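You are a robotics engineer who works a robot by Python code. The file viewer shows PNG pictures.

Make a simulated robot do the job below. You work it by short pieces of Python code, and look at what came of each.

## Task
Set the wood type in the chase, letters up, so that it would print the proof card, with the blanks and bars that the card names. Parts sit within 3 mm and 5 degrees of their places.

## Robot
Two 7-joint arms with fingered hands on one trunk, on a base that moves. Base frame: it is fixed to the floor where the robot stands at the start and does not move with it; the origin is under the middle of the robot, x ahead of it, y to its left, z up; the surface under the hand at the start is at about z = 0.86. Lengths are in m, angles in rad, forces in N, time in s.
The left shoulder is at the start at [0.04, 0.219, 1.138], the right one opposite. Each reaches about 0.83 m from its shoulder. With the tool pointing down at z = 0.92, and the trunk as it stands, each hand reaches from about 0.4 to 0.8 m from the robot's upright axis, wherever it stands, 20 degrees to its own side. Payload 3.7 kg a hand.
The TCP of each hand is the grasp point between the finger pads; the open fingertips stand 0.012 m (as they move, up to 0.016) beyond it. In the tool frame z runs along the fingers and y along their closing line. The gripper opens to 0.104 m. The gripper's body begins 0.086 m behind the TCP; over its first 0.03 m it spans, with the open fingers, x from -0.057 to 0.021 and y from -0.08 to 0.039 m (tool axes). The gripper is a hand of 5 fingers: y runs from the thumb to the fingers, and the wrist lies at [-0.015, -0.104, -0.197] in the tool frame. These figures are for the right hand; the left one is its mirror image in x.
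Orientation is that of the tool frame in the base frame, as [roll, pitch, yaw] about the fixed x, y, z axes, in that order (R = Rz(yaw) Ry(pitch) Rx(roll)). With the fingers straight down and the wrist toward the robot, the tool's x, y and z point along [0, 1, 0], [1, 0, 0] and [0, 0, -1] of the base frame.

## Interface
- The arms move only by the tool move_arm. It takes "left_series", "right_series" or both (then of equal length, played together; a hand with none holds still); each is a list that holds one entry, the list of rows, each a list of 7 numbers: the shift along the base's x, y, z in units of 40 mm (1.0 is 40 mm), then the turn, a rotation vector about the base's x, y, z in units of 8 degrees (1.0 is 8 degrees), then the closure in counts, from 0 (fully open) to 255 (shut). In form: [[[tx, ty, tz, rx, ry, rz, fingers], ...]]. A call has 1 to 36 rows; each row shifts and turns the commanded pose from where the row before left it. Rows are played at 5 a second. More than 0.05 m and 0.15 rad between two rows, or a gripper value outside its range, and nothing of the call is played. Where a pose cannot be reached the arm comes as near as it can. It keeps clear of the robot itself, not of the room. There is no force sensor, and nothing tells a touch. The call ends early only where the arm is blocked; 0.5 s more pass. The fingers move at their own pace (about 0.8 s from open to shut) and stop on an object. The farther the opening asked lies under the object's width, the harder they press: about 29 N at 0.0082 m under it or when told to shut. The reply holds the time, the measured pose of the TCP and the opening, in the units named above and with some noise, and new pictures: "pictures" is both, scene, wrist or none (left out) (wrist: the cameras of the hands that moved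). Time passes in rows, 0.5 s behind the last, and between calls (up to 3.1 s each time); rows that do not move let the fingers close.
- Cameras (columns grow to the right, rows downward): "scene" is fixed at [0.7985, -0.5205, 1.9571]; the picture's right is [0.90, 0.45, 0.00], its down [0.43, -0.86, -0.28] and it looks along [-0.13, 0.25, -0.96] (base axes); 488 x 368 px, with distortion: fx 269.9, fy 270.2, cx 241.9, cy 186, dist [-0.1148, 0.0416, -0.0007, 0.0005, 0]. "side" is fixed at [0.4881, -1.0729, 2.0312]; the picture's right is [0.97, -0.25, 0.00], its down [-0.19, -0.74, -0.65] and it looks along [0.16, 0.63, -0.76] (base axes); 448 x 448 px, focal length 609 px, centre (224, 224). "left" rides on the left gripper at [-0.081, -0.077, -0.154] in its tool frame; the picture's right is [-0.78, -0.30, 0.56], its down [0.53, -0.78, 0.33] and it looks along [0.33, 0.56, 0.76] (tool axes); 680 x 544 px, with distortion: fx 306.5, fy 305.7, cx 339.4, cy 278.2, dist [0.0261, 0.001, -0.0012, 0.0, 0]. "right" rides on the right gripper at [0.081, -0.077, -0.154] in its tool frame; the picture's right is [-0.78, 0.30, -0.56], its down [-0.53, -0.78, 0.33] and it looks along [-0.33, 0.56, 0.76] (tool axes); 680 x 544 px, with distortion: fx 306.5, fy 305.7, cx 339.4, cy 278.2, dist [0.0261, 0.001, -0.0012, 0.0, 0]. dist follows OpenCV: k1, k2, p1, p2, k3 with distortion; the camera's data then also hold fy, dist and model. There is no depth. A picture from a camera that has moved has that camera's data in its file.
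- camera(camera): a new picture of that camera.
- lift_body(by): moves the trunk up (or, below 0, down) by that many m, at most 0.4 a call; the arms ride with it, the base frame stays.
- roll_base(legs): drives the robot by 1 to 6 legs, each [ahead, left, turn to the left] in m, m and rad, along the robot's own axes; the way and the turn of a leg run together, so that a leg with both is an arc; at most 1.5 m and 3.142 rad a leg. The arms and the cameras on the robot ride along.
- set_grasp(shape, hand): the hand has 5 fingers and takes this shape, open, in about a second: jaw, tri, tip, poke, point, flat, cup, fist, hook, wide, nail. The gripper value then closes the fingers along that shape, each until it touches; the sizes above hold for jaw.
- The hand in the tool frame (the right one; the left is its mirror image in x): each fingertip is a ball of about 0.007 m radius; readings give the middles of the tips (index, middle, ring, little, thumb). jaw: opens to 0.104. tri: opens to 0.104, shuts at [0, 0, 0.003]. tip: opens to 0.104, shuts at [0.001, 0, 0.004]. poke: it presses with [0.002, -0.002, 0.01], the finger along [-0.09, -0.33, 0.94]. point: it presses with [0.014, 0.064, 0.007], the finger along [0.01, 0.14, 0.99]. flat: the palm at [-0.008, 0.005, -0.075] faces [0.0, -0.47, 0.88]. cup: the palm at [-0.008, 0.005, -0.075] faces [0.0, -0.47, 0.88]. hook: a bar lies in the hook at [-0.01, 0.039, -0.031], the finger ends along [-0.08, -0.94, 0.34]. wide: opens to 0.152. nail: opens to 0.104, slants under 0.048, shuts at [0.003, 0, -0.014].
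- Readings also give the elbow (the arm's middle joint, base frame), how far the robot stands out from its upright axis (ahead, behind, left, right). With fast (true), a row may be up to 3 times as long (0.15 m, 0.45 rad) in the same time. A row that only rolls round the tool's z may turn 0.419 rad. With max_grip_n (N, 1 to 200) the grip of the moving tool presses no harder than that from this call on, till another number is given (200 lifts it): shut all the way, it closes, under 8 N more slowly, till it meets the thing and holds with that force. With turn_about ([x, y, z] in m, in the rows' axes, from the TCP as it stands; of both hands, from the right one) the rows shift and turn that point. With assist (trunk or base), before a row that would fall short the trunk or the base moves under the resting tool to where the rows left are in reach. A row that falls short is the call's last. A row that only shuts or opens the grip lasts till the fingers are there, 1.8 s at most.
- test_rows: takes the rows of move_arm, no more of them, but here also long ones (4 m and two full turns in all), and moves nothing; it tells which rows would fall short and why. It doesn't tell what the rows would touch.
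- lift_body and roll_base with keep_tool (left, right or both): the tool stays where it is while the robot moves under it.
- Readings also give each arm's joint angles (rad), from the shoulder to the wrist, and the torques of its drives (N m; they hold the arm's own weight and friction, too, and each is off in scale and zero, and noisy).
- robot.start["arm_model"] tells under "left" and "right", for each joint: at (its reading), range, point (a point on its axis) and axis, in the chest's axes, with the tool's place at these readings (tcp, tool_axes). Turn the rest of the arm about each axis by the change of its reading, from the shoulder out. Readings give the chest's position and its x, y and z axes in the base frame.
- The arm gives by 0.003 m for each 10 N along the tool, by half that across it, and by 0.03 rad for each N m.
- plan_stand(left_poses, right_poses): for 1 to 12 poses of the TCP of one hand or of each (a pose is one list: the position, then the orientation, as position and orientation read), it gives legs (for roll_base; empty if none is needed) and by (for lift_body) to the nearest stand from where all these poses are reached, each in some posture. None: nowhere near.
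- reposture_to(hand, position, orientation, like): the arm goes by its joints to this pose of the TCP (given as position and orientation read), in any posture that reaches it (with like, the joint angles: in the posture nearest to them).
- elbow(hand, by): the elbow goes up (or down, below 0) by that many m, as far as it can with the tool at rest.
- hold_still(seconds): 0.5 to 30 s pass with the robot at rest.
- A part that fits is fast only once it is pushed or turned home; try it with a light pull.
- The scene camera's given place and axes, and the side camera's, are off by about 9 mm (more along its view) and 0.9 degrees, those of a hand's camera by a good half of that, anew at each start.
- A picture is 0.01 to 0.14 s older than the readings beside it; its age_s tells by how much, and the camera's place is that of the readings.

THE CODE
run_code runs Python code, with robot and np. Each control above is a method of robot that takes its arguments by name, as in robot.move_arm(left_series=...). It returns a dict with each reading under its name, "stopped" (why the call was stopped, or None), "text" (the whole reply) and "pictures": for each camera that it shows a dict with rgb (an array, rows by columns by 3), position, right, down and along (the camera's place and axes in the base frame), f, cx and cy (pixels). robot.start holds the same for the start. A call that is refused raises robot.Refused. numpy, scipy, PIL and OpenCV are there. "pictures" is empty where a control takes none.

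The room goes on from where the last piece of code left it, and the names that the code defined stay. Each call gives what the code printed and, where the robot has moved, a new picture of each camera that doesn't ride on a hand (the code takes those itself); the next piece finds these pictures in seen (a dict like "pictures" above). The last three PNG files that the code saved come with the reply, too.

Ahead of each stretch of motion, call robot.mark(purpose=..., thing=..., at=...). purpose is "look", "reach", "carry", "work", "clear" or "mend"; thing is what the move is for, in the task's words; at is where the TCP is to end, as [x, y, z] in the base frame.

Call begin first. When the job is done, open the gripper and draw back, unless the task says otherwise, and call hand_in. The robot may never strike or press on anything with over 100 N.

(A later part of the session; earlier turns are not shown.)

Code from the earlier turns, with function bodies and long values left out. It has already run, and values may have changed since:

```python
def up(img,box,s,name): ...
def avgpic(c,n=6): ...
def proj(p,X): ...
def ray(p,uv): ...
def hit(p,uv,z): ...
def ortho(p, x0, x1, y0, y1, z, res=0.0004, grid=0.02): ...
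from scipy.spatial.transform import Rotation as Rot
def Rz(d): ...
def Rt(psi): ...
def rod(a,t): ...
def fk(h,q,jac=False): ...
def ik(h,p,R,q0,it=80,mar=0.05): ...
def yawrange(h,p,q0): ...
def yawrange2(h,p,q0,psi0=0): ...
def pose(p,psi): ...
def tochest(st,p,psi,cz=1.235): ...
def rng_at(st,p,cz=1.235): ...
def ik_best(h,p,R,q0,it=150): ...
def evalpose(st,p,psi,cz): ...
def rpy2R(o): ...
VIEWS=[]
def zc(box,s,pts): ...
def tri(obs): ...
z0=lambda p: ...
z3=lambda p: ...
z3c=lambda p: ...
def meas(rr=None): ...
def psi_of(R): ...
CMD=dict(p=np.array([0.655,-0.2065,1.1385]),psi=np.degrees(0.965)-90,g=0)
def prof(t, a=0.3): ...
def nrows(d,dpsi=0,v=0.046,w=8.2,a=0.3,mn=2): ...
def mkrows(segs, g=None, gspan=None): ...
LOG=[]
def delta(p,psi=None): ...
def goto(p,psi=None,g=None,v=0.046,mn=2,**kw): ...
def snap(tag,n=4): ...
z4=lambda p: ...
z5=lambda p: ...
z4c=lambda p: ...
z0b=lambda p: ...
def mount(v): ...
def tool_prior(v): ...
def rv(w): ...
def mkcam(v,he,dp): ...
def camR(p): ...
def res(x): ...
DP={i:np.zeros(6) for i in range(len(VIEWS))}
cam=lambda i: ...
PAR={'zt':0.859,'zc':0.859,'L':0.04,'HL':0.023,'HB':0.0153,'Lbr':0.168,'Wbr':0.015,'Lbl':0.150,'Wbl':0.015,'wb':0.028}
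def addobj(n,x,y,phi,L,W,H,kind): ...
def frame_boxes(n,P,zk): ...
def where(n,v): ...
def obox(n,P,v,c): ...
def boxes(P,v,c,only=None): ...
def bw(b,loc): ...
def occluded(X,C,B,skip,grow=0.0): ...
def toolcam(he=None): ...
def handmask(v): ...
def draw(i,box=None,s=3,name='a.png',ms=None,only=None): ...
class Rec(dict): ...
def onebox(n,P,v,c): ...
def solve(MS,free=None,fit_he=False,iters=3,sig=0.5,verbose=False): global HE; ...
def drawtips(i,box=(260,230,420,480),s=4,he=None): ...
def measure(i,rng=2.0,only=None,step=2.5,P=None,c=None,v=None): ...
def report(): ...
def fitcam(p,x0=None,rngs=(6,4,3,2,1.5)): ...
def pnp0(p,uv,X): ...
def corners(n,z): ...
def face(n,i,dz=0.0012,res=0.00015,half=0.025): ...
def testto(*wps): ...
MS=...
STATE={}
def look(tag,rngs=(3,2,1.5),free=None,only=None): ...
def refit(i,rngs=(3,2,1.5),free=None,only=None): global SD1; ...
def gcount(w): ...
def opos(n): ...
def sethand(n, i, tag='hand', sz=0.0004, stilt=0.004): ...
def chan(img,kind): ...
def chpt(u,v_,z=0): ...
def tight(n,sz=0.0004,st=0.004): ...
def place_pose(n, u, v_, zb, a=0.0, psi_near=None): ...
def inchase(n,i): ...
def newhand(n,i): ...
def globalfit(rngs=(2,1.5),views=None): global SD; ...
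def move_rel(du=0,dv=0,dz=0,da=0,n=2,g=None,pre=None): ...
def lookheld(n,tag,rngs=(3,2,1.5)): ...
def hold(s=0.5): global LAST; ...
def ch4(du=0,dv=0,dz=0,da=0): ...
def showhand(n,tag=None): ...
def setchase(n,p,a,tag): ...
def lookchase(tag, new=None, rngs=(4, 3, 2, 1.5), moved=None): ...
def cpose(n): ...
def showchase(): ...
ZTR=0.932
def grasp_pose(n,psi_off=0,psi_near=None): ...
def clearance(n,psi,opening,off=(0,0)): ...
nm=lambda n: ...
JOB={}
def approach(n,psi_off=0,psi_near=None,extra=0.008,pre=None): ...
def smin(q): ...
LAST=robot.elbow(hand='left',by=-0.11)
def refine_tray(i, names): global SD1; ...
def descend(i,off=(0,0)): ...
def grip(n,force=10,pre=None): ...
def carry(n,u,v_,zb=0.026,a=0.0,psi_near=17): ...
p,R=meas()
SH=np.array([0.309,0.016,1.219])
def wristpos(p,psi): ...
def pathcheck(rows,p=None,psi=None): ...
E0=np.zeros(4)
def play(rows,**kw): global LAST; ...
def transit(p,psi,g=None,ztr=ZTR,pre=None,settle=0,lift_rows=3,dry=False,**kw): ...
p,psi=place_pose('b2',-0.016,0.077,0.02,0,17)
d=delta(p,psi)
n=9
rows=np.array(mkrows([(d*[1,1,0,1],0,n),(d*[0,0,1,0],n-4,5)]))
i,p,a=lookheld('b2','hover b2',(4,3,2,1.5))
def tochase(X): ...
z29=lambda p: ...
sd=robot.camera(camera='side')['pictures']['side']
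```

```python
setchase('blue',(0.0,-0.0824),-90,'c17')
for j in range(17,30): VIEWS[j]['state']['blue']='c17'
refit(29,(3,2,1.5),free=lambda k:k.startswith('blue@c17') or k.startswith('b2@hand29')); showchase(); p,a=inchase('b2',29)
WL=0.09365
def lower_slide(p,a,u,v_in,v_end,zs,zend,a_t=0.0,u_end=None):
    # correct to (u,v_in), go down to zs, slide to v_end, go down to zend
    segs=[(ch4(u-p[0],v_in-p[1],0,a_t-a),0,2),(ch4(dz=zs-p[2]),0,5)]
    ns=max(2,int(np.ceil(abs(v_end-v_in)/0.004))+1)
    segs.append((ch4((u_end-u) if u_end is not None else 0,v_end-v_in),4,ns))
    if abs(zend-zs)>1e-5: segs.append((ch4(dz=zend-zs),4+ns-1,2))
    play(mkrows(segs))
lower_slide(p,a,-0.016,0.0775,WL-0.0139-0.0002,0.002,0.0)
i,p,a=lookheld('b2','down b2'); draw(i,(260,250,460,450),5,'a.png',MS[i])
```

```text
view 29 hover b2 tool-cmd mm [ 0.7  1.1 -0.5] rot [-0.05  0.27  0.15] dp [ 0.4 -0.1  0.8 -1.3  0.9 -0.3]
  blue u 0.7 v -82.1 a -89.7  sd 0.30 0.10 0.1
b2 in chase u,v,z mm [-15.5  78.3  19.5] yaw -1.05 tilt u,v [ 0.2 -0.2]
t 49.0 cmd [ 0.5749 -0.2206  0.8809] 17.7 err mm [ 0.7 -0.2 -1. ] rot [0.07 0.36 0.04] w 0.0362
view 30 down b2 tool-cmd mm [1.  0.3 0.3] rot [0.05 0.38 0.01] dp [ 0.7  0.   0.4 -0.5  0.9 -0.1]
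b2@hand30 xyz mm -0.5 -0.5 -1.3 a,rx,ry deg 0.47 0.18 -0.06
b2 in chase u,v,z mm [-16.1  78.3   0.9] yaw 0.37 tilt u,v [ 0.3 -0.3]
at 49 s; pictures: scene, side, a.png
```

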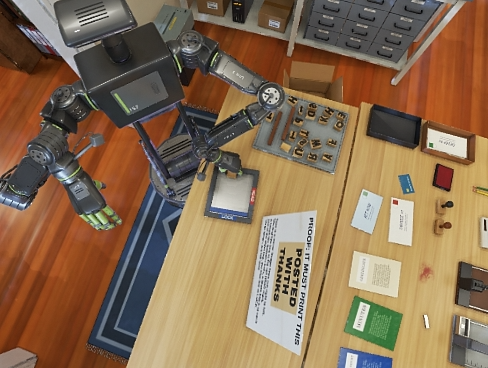

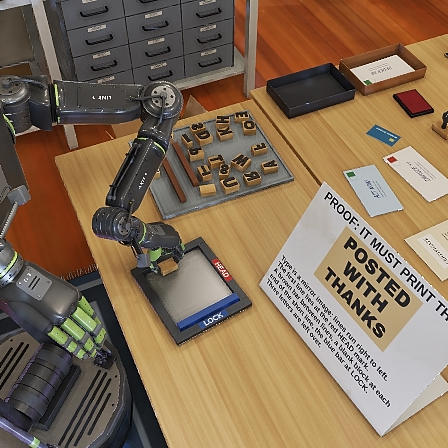

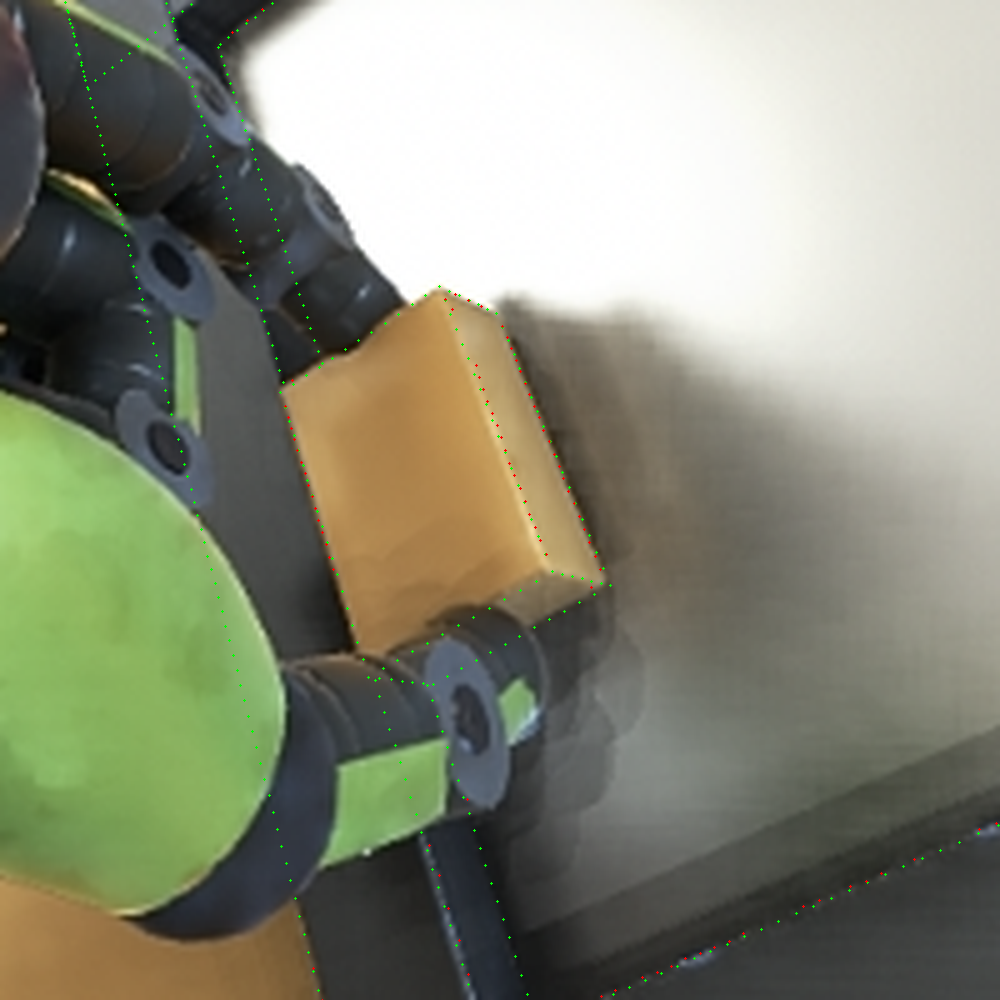

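```python
def release(n,p,a,extra=0.004,look_after=True):
    robot.mark(purpose='clear',thing=nm(n),at=list(map(float,CMD['p'])))
    play([[0,0,0,0,0,0,gcount(JOB['w']+extra)]]); setchase(n,p,a,'c0')
    i=lookchase('rel '+n); showchase(); return i
i=release('b2',p,a); draw(i,(260,250,460,450),4,'a.png',MS[i])
i=approach('b1'); print(LAST['left_joint angles'],round(smin(np.array(LAST['left_joint angles'])),3)); draw(i,(250,100,680,544),2,'b.png',MS[i])
```

```text
t 50.1 cmd [ 0.5749 -0.2206  0.8809] 17.7 err mm [ 0.7 -0.4 -0.8] rot [0.07 0.36 0.04] w 0.0434
view 31 rel b2 tool-cmd mm [1.  0.  0.5] rot [ 0.05  0.37 -0.01] dp [ 0.7 -0.   0.4 -0.4  0.9 -0.2]
  blue u 0.7 v -82.2 a -89.7  sd 0.28 0.09 0.1
  b2   u -16.0 v 78.0 a 0.3  sd 0.33 0.18 0.7
finger clearance (index, thumb): ['U 1.5', 'br1 19.2']
rows 12 bulge 0.0 wrist dist 0.283 0.333
t 53.5 cmd [ 0.7247 -0.0049  0.908 ] -2.4 err mm [-1.4 -1.  -1. ] rot [-0.16  0.38 -0.02] w 0.0471
view 32 hover b1 tool-cmd mm [-0.7 -1.  -0.9] rot [-0.2   0.35 -0.02] dp [0.6 0.2 0.1 0.2 0.2 0.9]
[1.545, 1.552, -1.986, 2.126, 0.63, -1.044, 1.499] 0.098
at 54 s; pictures: scene, side, a.png, b.png
```

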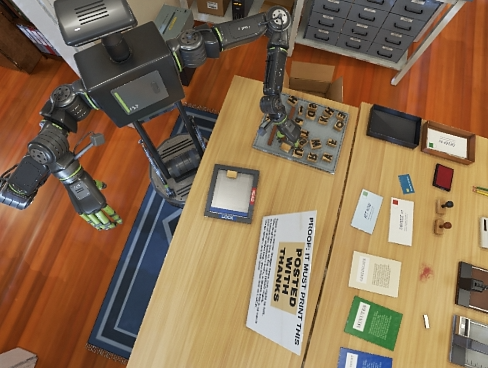

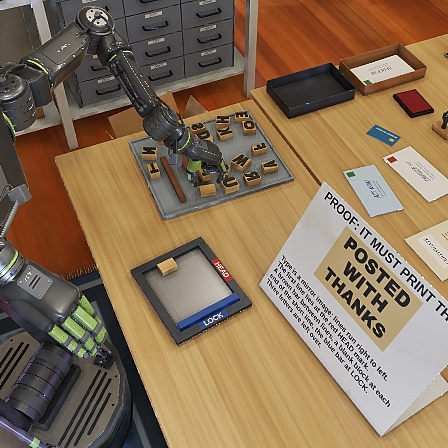

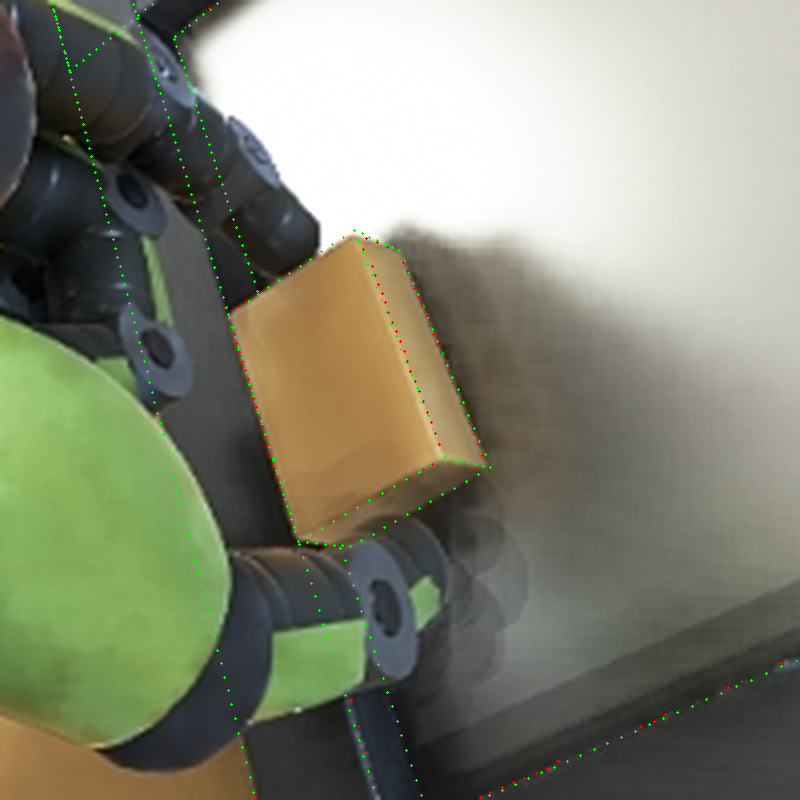

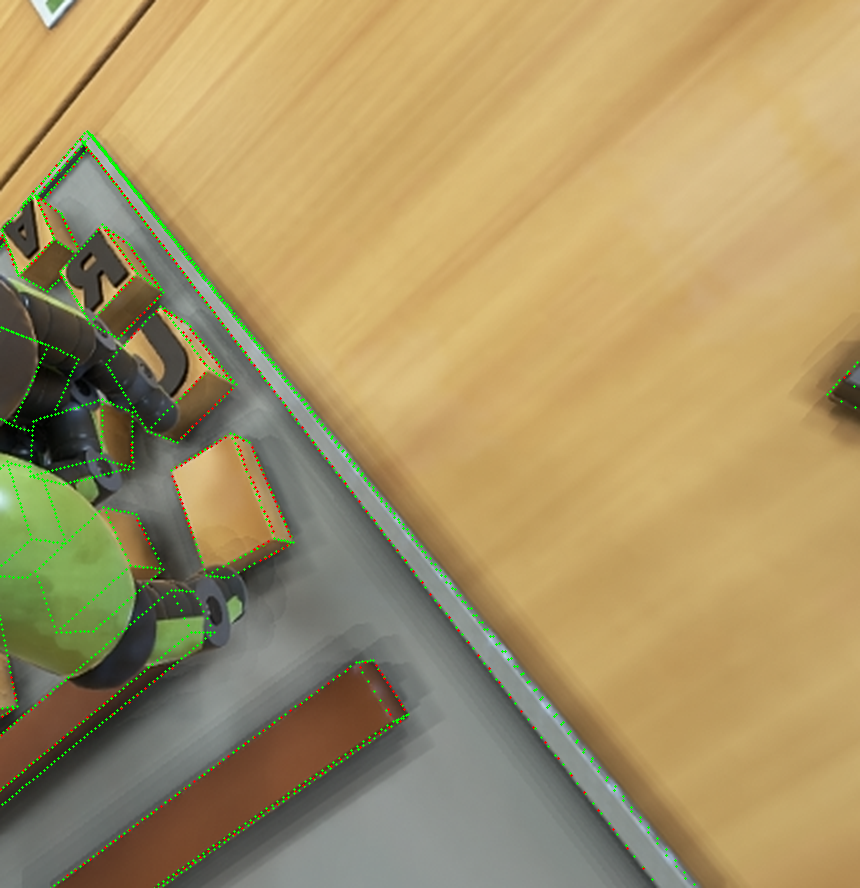

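```python
def descend(i,fwd=0.0,left=0.0):
    n=JOB['n']; E=VIEWS[i]['err'].copy(); E[:2]=np.clip(0.7*E[:2],-0.0015,0.0015); E[2]=np.clip(0.5*E[2],-0.0006,0.0006); E[3]=0
    p,psi=grasp_pose(n,JOB['psi_off'],JOB['psi']); p+=Rz(psi)@[fwd,left,0]
    d=delta(p-E[:3],psi-E[3]); play(mkrows([(d*[1,1,0,1],0,2),(d*[0,0,1,0],0,4)]))
    i=look('at '+n); c=cam(i); e=c['tp']-p; print('off target mm (fwd,left,up)',(Rz(psi).T@e*1000).round(1)); return i,Rz(psi).T@e
def pick(i,fwd=0.0,left=0.0):
    n=JOB['n']; refine_tray(i,[n]); i,e=descend(i,fwd,left)
    assert np.abs(e[:2]).max()<0.003 and abs(e[2])<0.004
    pre=np.array([0,0,-e[2],0]) if (e[2]>0.0009 or e[2]<-0.0015) else None
    i=grip(n,pre=pre); w=LAST['left_gripper_width']; assert JOB['w']-0.008<w<JOB['w']+0.002,w
    return i
i=pick(i,fwd=-0.0025); draw(i,(260,230,460,450),4,'a.png',MS[i])
i,p,a=carry('b1',-0.012,-0.0575,zb=0.024); draw(i,(250,100,680,544),3,'b.png',MS[i])
```

```text
view 32 hover b1 tool-cmd mm [-0.7 -1.  -0.9] rot [-0.2   0.35 -0.02] dp [0.6 0.2 0.1 0.2 0.2 0.9]
t 54.6 cmd [ 0.7227 -0.0041  0.8841] -2.4 err mm [-0.5 -1.  -0.4] rot [-0.16  0.38 -0.04] w 0.0471
view 33 at b1 tool-cmd mm [ 0.3 -1.  -0.2] rot [-0.23  0.37 -0.02] dp [ 0.6  0.3  0.3  0.1  0.2 -0. ]
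off target mm (fwd,left,up) [ 0.8 -0.3  0.3]
t 55.9 cmd [ 0.7227 -0.0041  0.8841] -2.4 err mm [-0.6 -0.8 -0.2] rot [-0.16  0.38 -0.04] w 0.0352
[-0.0008, 0.0243, 0.0035] [-0.0004, -0.0247, 0.0032]
view 34 grip b1 tool-cmd mm [ 0.3 -0.8 -0. ] rot [-0.22  0.35 -0.01] dp [0.6 0.3 0.3 0.3 0.  0.1]
b1@hand34 xyz mm 1.2 0.1 -3.4 a,rx,ry deg 0.01 0.23 -0.34
view 34 grip b1 tool-cmd mm [ 0.3 -0.8 -0. ] rot [-0.22  0.35 -0.01] dp [0.6 0.3 0.3 0.3 0.  0.1]
b1@hand34 xyz mm -1.1 0.2 -3.4 a,rx,ry deg 1.67 0.29 -0.34
rows 15 bulge 0.0 wrist dist 0.313 0.448
t 60.2 cmd [ 0.622  -0.3489  0.9064] 16.1 err mm [-0.6 -0.6 -1.9] rot [-0.04  0.14  0.22] w 0.0346
[1.475, 0.302, -1.841, 1.632, 0.963, -1.7, 2.29] 0.135 [0.6031, -0.0959, 1.1858]
view 35 hover b1 tool-cmd mm [-0.4 -0.9 -0.7] rot [-0.04  0.2   0.03] dp [ 1.   0.2  1.4  0.9  0.7 -1.1]
b1@hand35 xyz mm -1.0 0.0 -3.5 a,rx,ry deg -0.05 0.24 -0.34
b1 in chase u,v,z mm [-12.6 -58.3  23.2] yaw -1.69 tilt u,v [-0.1 -0.2]
at 60 s; pictures: scene, side, a.png, b.png
```

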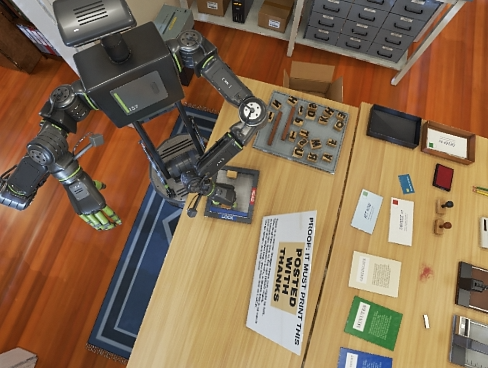

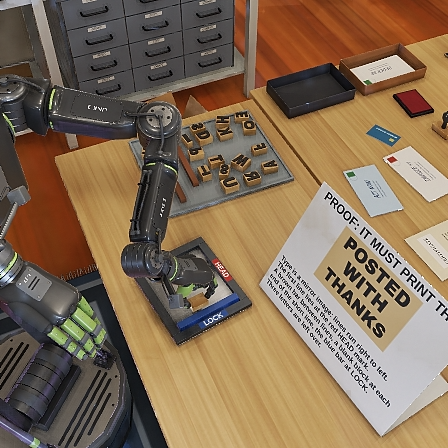

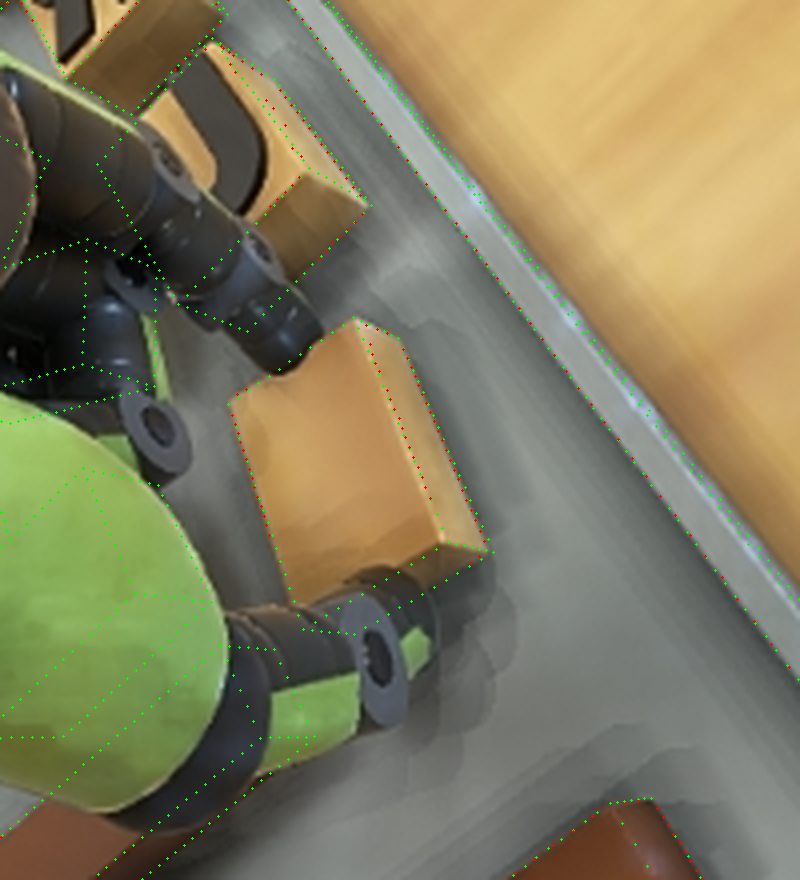

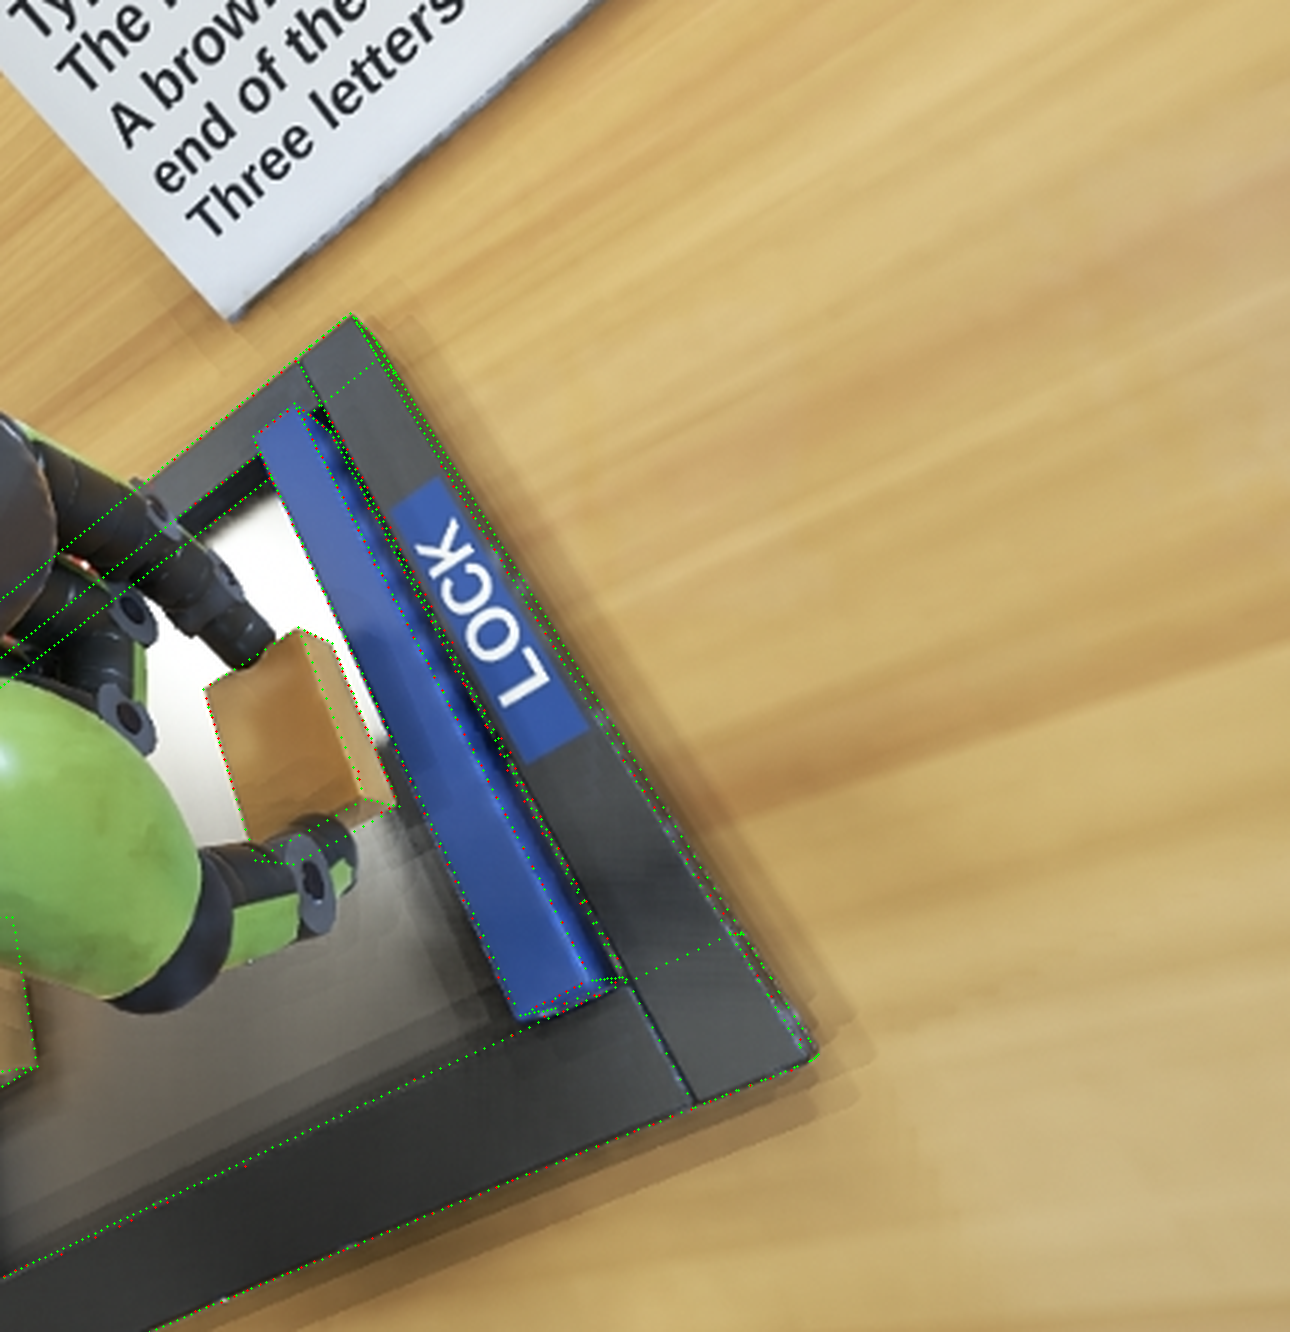

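```python
lower_slide(p,a,-0.012,-0.0583,-0.0656,0.0028,0.0028,u_end=-0.0155)
v=snap('push b1'); i=len(VIEWS)-1; DP[i]=np.zeros(6); setchase('blue',(0.0005,-0.086),-90,'c%d'%i); newhand('b1',i)
refit(i,(4,3,2,1.5),free=lambda k:k.startswith('b1@hand%d'%i) or '@c%d.'%i in k); showhand('b1'); showchase(); p,a=inchase('b1',i)
draw(i,(280,180,560,480),4,'a.png',MS[i])
```

```text
t 61.8 cmd [ 0.6215 -0.3567  0.886 ] 17.8 err mm [-0.2  0.2 -0.6] rot [ 0.08  0.3  -0.04] w 0.0346
view 36 push b1 tool-cmd mm [1.  1.1 0.5] rot [ 0.14  0.33 -0.08] dp [ 0.3  0.5  0.7  0.7  0.6 -0.4]
b1@hand36 xyz mm -0.8 0.7 -3.5 a,rx,ry deg -0.22 0.19 -0.34
  blue u -0.1 v -86.0 a -89.8  sd 0.28 0.12 0.1
  b2   u -16.0 v 78.0 a 0.3  sd 0.00 0.00 0.0
b1 in chase u,v,z mm [-13.3 -63.4   4. ] yaw -0.28 tilt u,v [-0.1 -0.4]
at 62 s; pictures: scene, side, a.png
```

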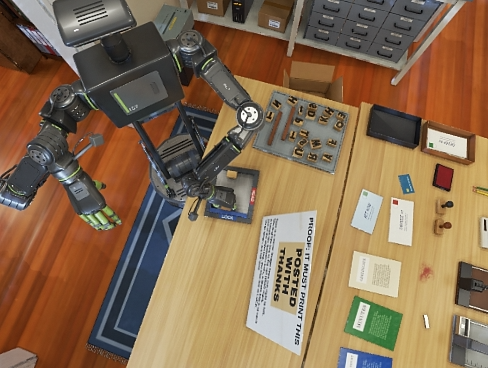

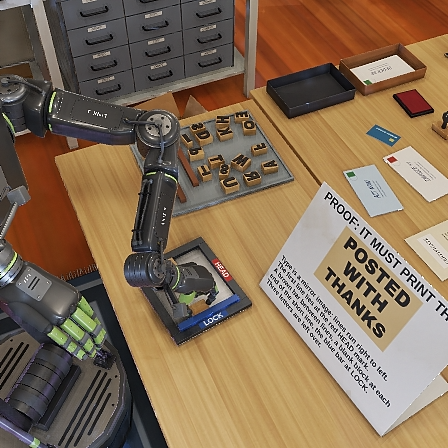

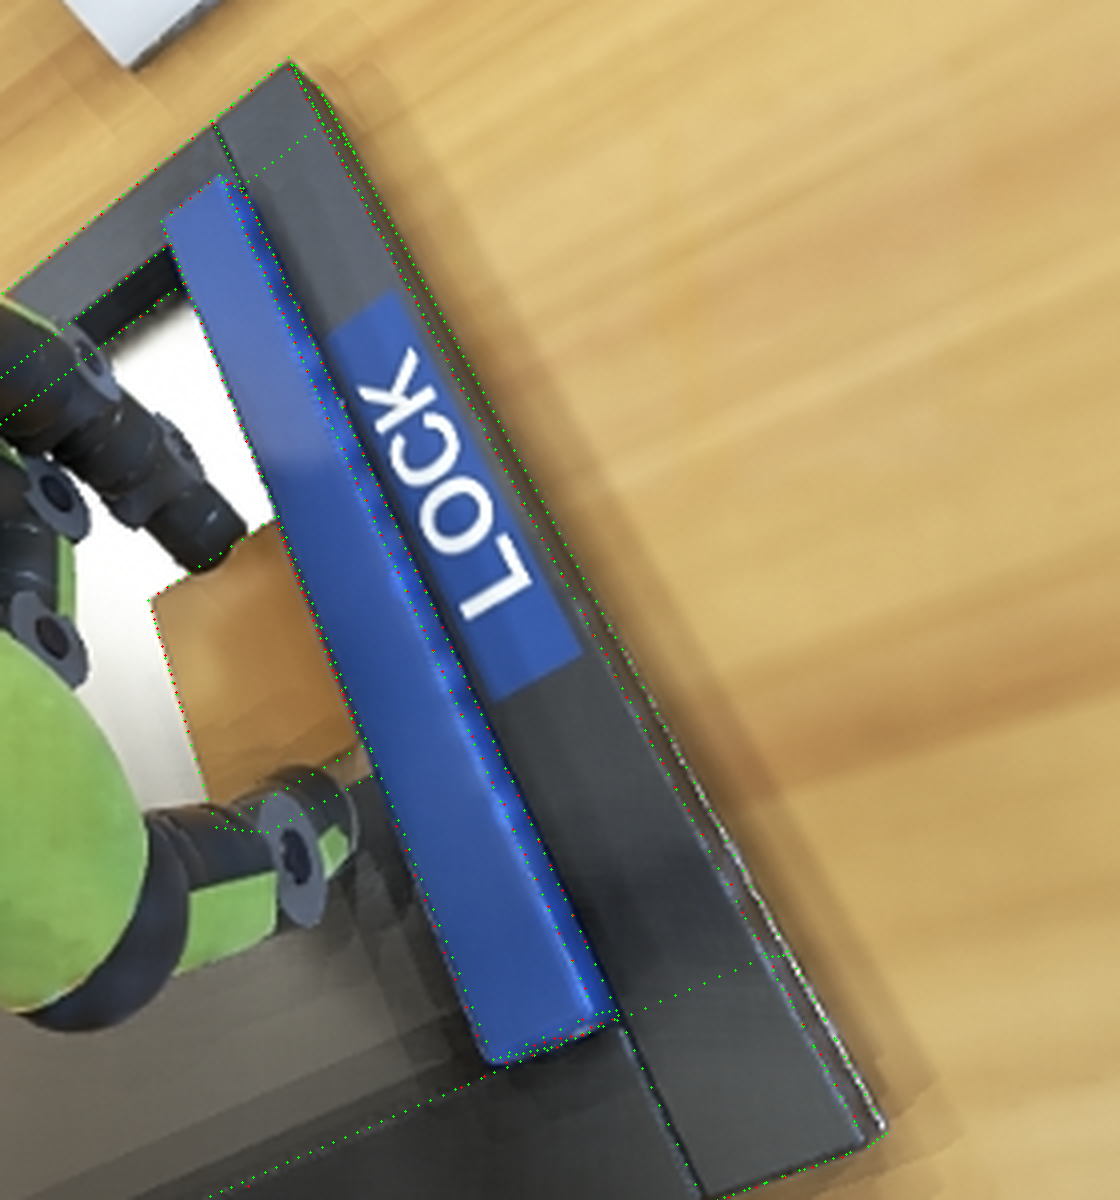

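```python
play(mkrows([(ch4(-0.0026,0.0003,0),0,2),(ch4(dz=-0.0032),0,3)]))
i,p,a=lookheld('b1','down b1')
i=release('b1',p,a); draw(i,(280,180,560,480),4,'a.png',MS[i])
globalfit(rngs=(1.5,),views=[j for j in range(len(VIEWS)) if not VIEWS[j].get('bad') and j not in(2,11,12,14,15,16,24)])
```

```text
t 62.6 cmd [ 0.6189 -0.3572  0.8828] 17.8 err mm [ 0.7  0.3 -0.4] rot [-0.03  0.27 -0.04] w 0.0345
view 37 down b1 tool-cmd mm [0.9 0.8 0.8] rot [ 0.07  0.28 -0.06] dp [ 0.4  0.8  1.2  0.7  0.6 -0.1]
b1@hand37 xyz mm -0.7 0.5 -3.4 a,rx,ry deg -0.17 0.23 -0.34
b1 in chase u,v,z mm [-16.1 -63.6   1.1] yaw -0.21 tilt u,v [-0.1 -0.4]
t 63.9 cmd [ 0.6189 -0.3572  0.8828] 17.8 err mm [ 0.9 -0.2 -0.4] rot [ 0.01  0.16 -0.15] w 0.0442
view 38 rel b1 tool-cmd mm [ 1.5 -0.2  0.5] rot [ 0.02  0.27 -0.13] dp [ 0.6 -0.2  0.4  0.5  1.  -0.1]
  blue u -0.5 v -85.9 a -89.8  sd 0.25 0.12 0.1
  b2   u -15.7 v 77.8 a 0.3  sd 0.30 0.61 1.7
  b1   u -16.5 v -63.7 a -0.1  sd 0.42 0.25 1.4
n 22264 med|r| 0.151
HE [ -6.9   2.8  -5.1  -3.1   8.3 -13.9] [0.2 0.2 0.3 0.4 0.3 0.5]
zt=866.36(0.32) zc=864.54(0.33) L=39.96(0.04) HL=19.82(0.07) HB=14.31(0.06) Lbr=169.68(0.30) Wbr=15.50(0.03) Lbl=150.94(0.09) Wbl=15.11(0.05) wb=27.84(0.06) wE=23.37(1.10) wO=34.53(0.35) wF=23.01(0.51) wA=27.59(0.31) wH=32.14(0.19) wK=28.86(0.14) wW=39.41(0.30) wR=30.37(0.21) wS=24.90(0.06) wD=33.08(0.06) wT=25.70(0.07) wU=33.53(0.21) wI=15.91(0.05) wP=26.92(0.09) wN=31.39(0.58) ch.x=614.79(0.18) ch.y=-290.96(0.18) ch.a=310.04(0.56) ch.L=153.08(0.10) ch.W=187.10(0.13) ch.t=19.86(0.03) ch.H=11.23(0.13) tr.x=755.08(0.22) tr.y=112.71(0.21) tr.a=140.30(0.60) tr.L=358.76(0.25) tr.W=299.06(0.22) tr.t=5.49(0.04) tr.H=4.33(0.07) Hbl=19.19(0.13)
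at 64 s; pictures: scene, side, a.png
```

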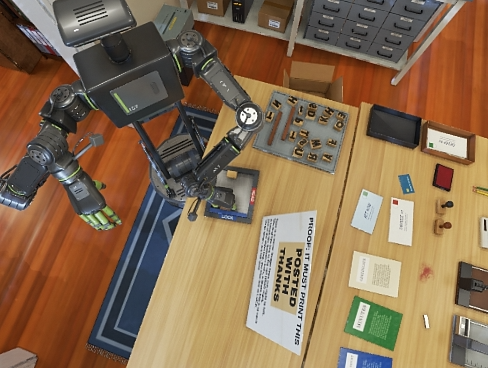

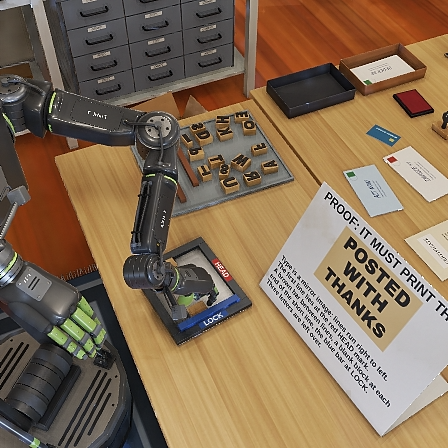

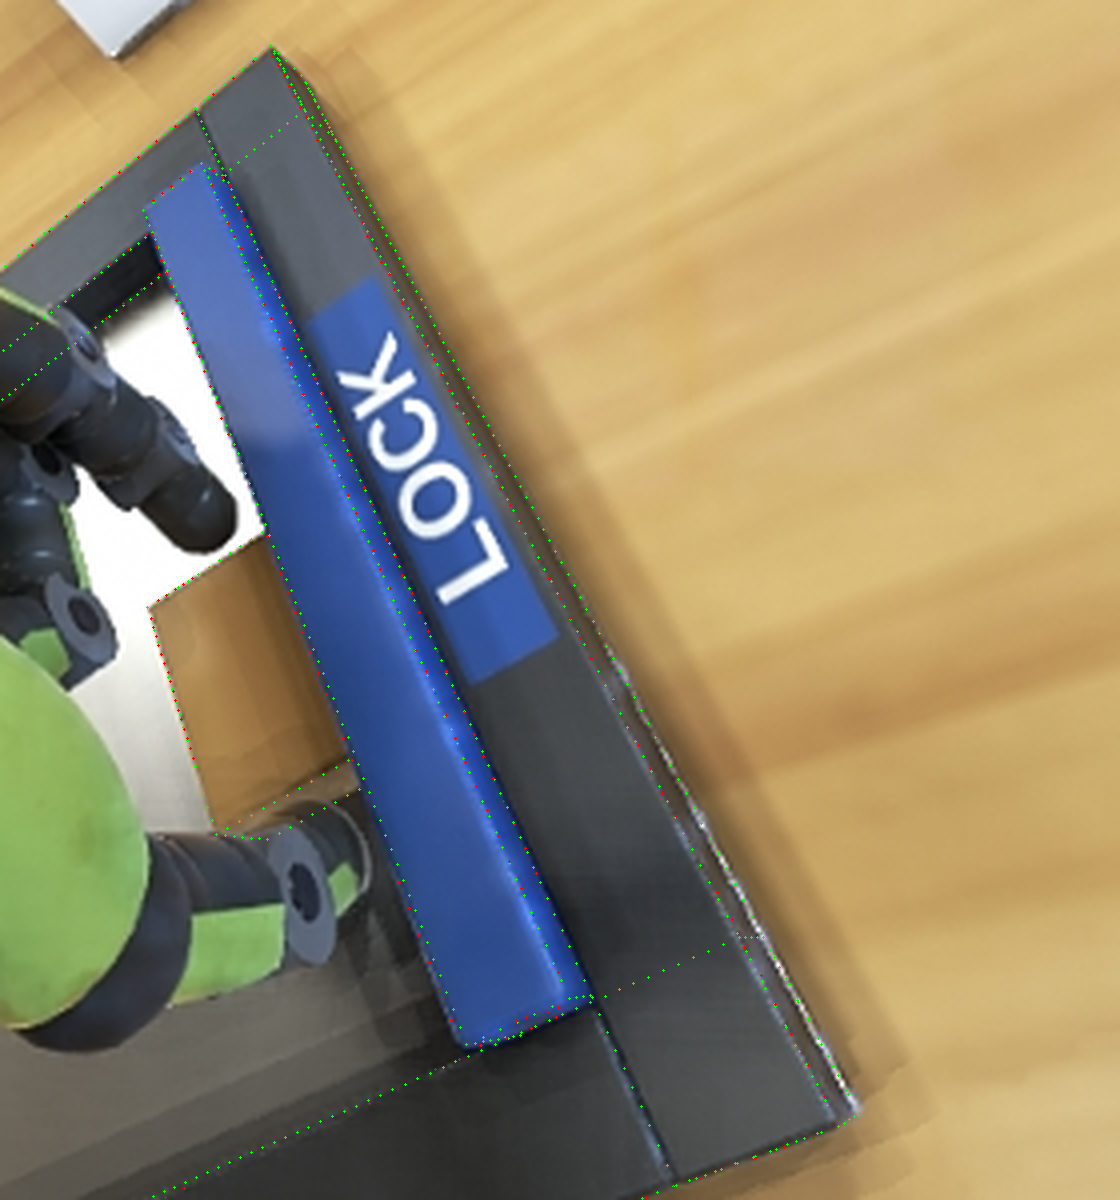

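```python
def carry(n,u,v_,zb=0.026,a=0.0,psi_near=17):
    k=n+'@'+STATE[n]; a0=PAR[k+'.a']; base=np.pi/2*round(a0/(np.pi/2)); PAR[k+'.a']=base+0.3*(a0-base)
    p,psi=place_pose(n,u,v_,zb,a,psi_near); pf,_=place_pose(n,u,v_,0.0,a,psi_near); PAR[k+'.a']=a0
    robot.mark(purpose='carry',thing=nm(n),at=list(map(float,pf)))
    transit(p-E0[:3],psi); print(LAST['left_joint angles'],round(smin(np.array(LAST['left_joint angles'])),3),LAST['left_elbow'])
    return lookheld(n,'hover '+n,(4,3,2,1.5))
def qinfo(): print(LAST['left_joint angles'],round(smin(np.array(LAST['left_joint angles'])),3),LAST['left_elbow'])
i=approach('H1'); qinfo(); refine_tray(i,['H1','E','O','K','S1'])
for f,l in((0,0),(-0.002,0),(-0.001,-0.002)): clearance('H1',JOB['psi'],0.048,(Rz(JOB['psi'])@[f,l,0])[:2])
draw(i,(250,100,680,544),3,'a.png',MS[i])
```

```text
finger clearance (index, thumb): ['E 3.0', 'S1 23.2']
rows 23 bulge 0.0 wrist dist 0.326 0.517
t 69.6 cmd [0.8282 0.2448 0.908 ] -16.8 err mm [ 0.1 -0.2 -0.2] rot [-0.1   0.07 -0.1 ] w 0.047
view 39 hover H1 tool-cmd mm [-0.6  0.5 -0.2] rot [-0.2   0.16 -0.08] dp [-0.7  0.7  0.3 -0.4  1.1  1. ]
[1.689, 1.759, -2.053, 1.269, 1.869, -0.586, -0.325] 0.053 [0.4535, 0.3004, 1.1999]
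view 39 hover H1 tool-cmd mm [-0.6  0.5 -0.2] rot [-0.2   0.15 -0.08] dp [-0.7  0.7  0.3 -0.4  1.1  0.9]
finger clearance (index, thumb): ['E 3.1', 'S1 23.2']
finger clearance (index, thumb): ['E 4.1', 'S1 21.4']
finger clearance (index, thumb): ['E 5.3', 'S1 21.4']
at 70 s; pictures: scene, side, a.png
```

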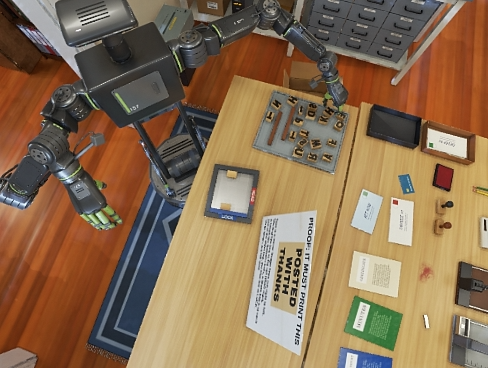

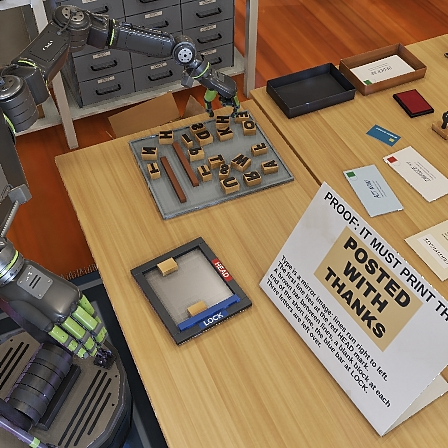

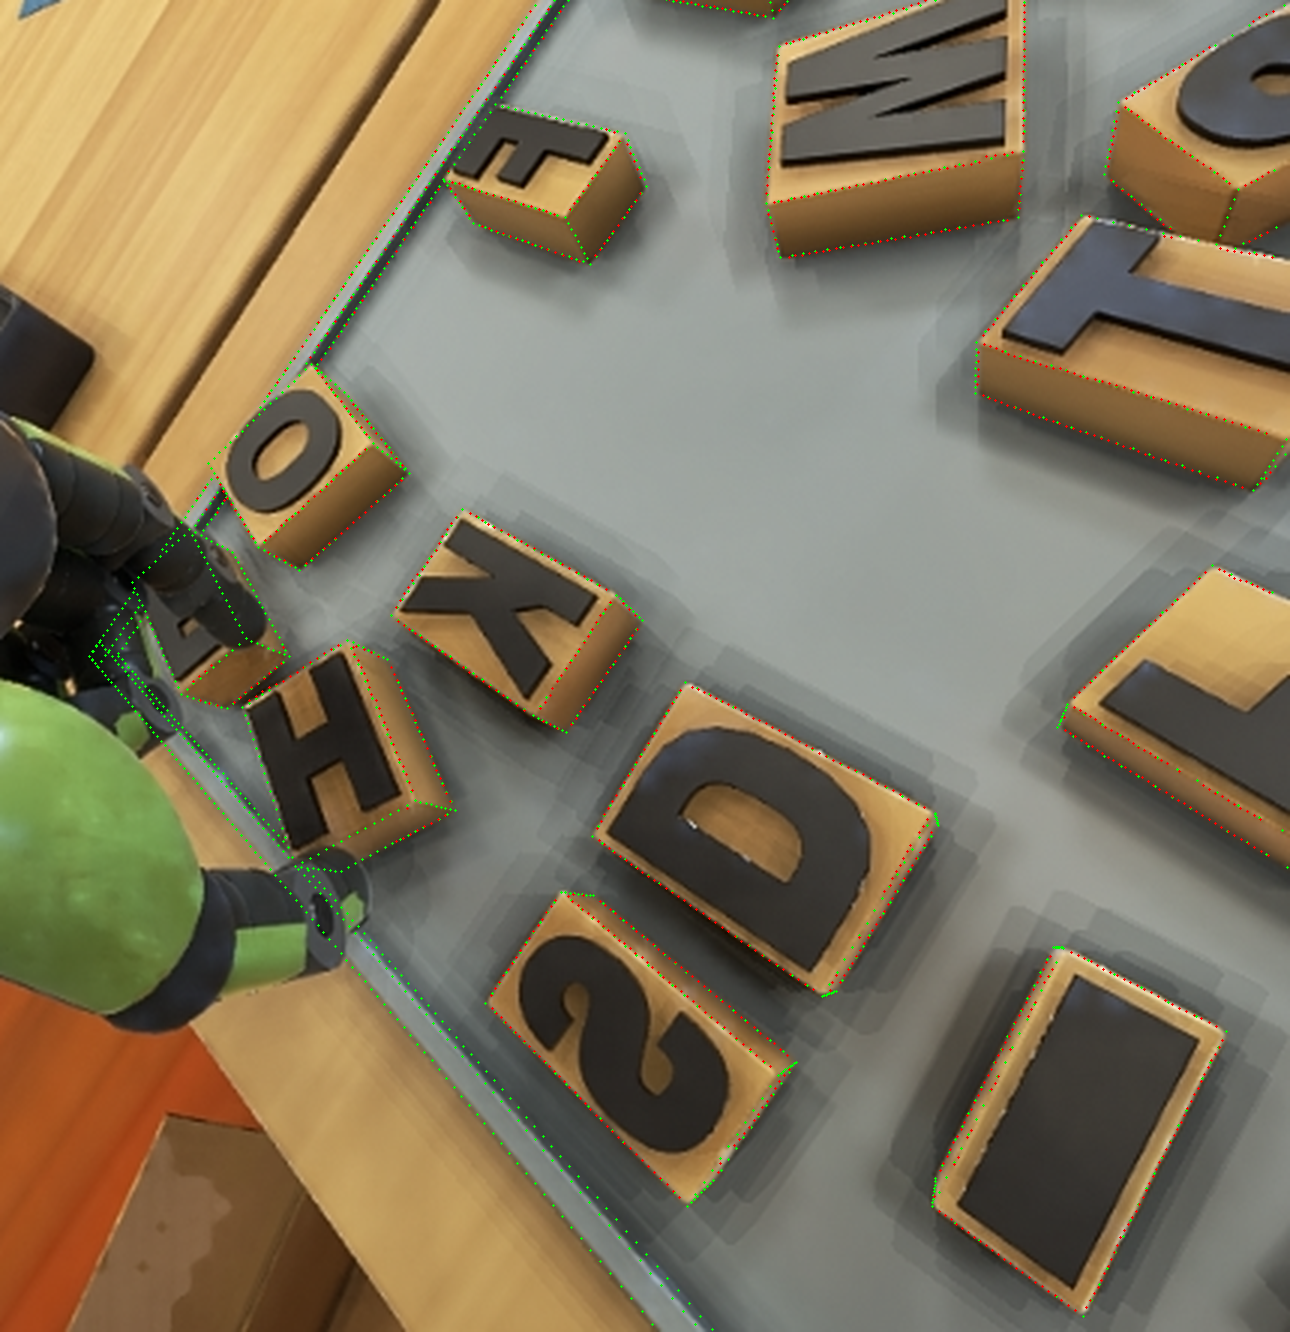

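```python
DEPTH=0.0018
i=pick(i,fwd=-0.001); draw(i,(260,230,460,450),4,'a.png',MS[i])
i,p,a=carry('H1',-0.016,0.0445,zb=0.024); draw(i,(250,100,680,544),3,'b.png',MS[i])
```

```text
view 39 hover H1 tool-cmd mm [-0.6  0.5 -0.2] rot [-0.2   0.15 -0.08] dp [-0.7  0.7  0.3 -0.4  1.1  0.9]
t 70.8 cmd [0.8276 0.2447 0.8881] -16.8 err mm [-1.6 -1.9 -0.8] rot [-0.08  0.12 -0.13] w 0.047
view 40 at H1 tool-cmd mm [-1.  -0.3 -0.5] rot [-0.18  0.21 -0.11] dp [ 0.3  1.1  0.4 -0.6  0.7  0.6]
off target mm (fwd,left,up) [-0.4 -0.8 -0.4]
t 72.1 cmd [0.8276 0.2447 0.8881] -16.8 err mm [-1.7 -1.9 -0.6] rot [-0.08  0.12 -0.13] w 0.034
[0.0003, 0.0239, 0.0038] [0.0006, -0.0261, 0.0029]
view 41 grip H1 tool-cmd mm [-1.  -0.4 -0.5] rot [-0.19  0.19 -0.1 ] dp [ 0.4  1.   0.3 -0.7  0.5  0.6]
H1@hand41 xyz mm 0.7 0.8 -1.4 a,rx,ry deg 0.10 0.23 -0.13
view 41 grip H1 tool-cmd mm [-1.  -0.4 -0.5] rot [-0.19  0.19 -0.1 ] dp [ 0.5  1.   0.3 -0.7  0.5  0.6]
H1@hand41 xyz mm -1.9 1.1 -1.4 a,rx,ry deg -0.43 0.26 -0.13
rows 21 bulge 0.0 wrist dist 0.288 0.52
t 77.3 cmd [ 0.5881 -0.254   0.9098] 17.9 err mm [ 0.3 -1.3 -0.6] rot [-0.17  0.16 -0.23] w 0.0338
[1.468, 0.536, -1.873, 2.039, 0.923, -1.806, 2.475] 0.154 [0.6217, -0.0249, 1.184]
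view 42 hover H1 tool-cmd mm [ 0.6 -0.1 -0.3] rot [-0.3   0.17 -0.18] dp [ 0.5 -0.1  0.1 -0.4  0.1  0. ]
H1@hand42 xyz mm -1.4 0.3 -1.4 a,rx,ry deg -0.34 0.23 -0.13
H1 in chase u,v,z mm [-15.   43.4  23.7] yaw -0.39 tilt u,v [0.1 0. ]
at 77 s; pictures: scene, side, a.png, b.png
```

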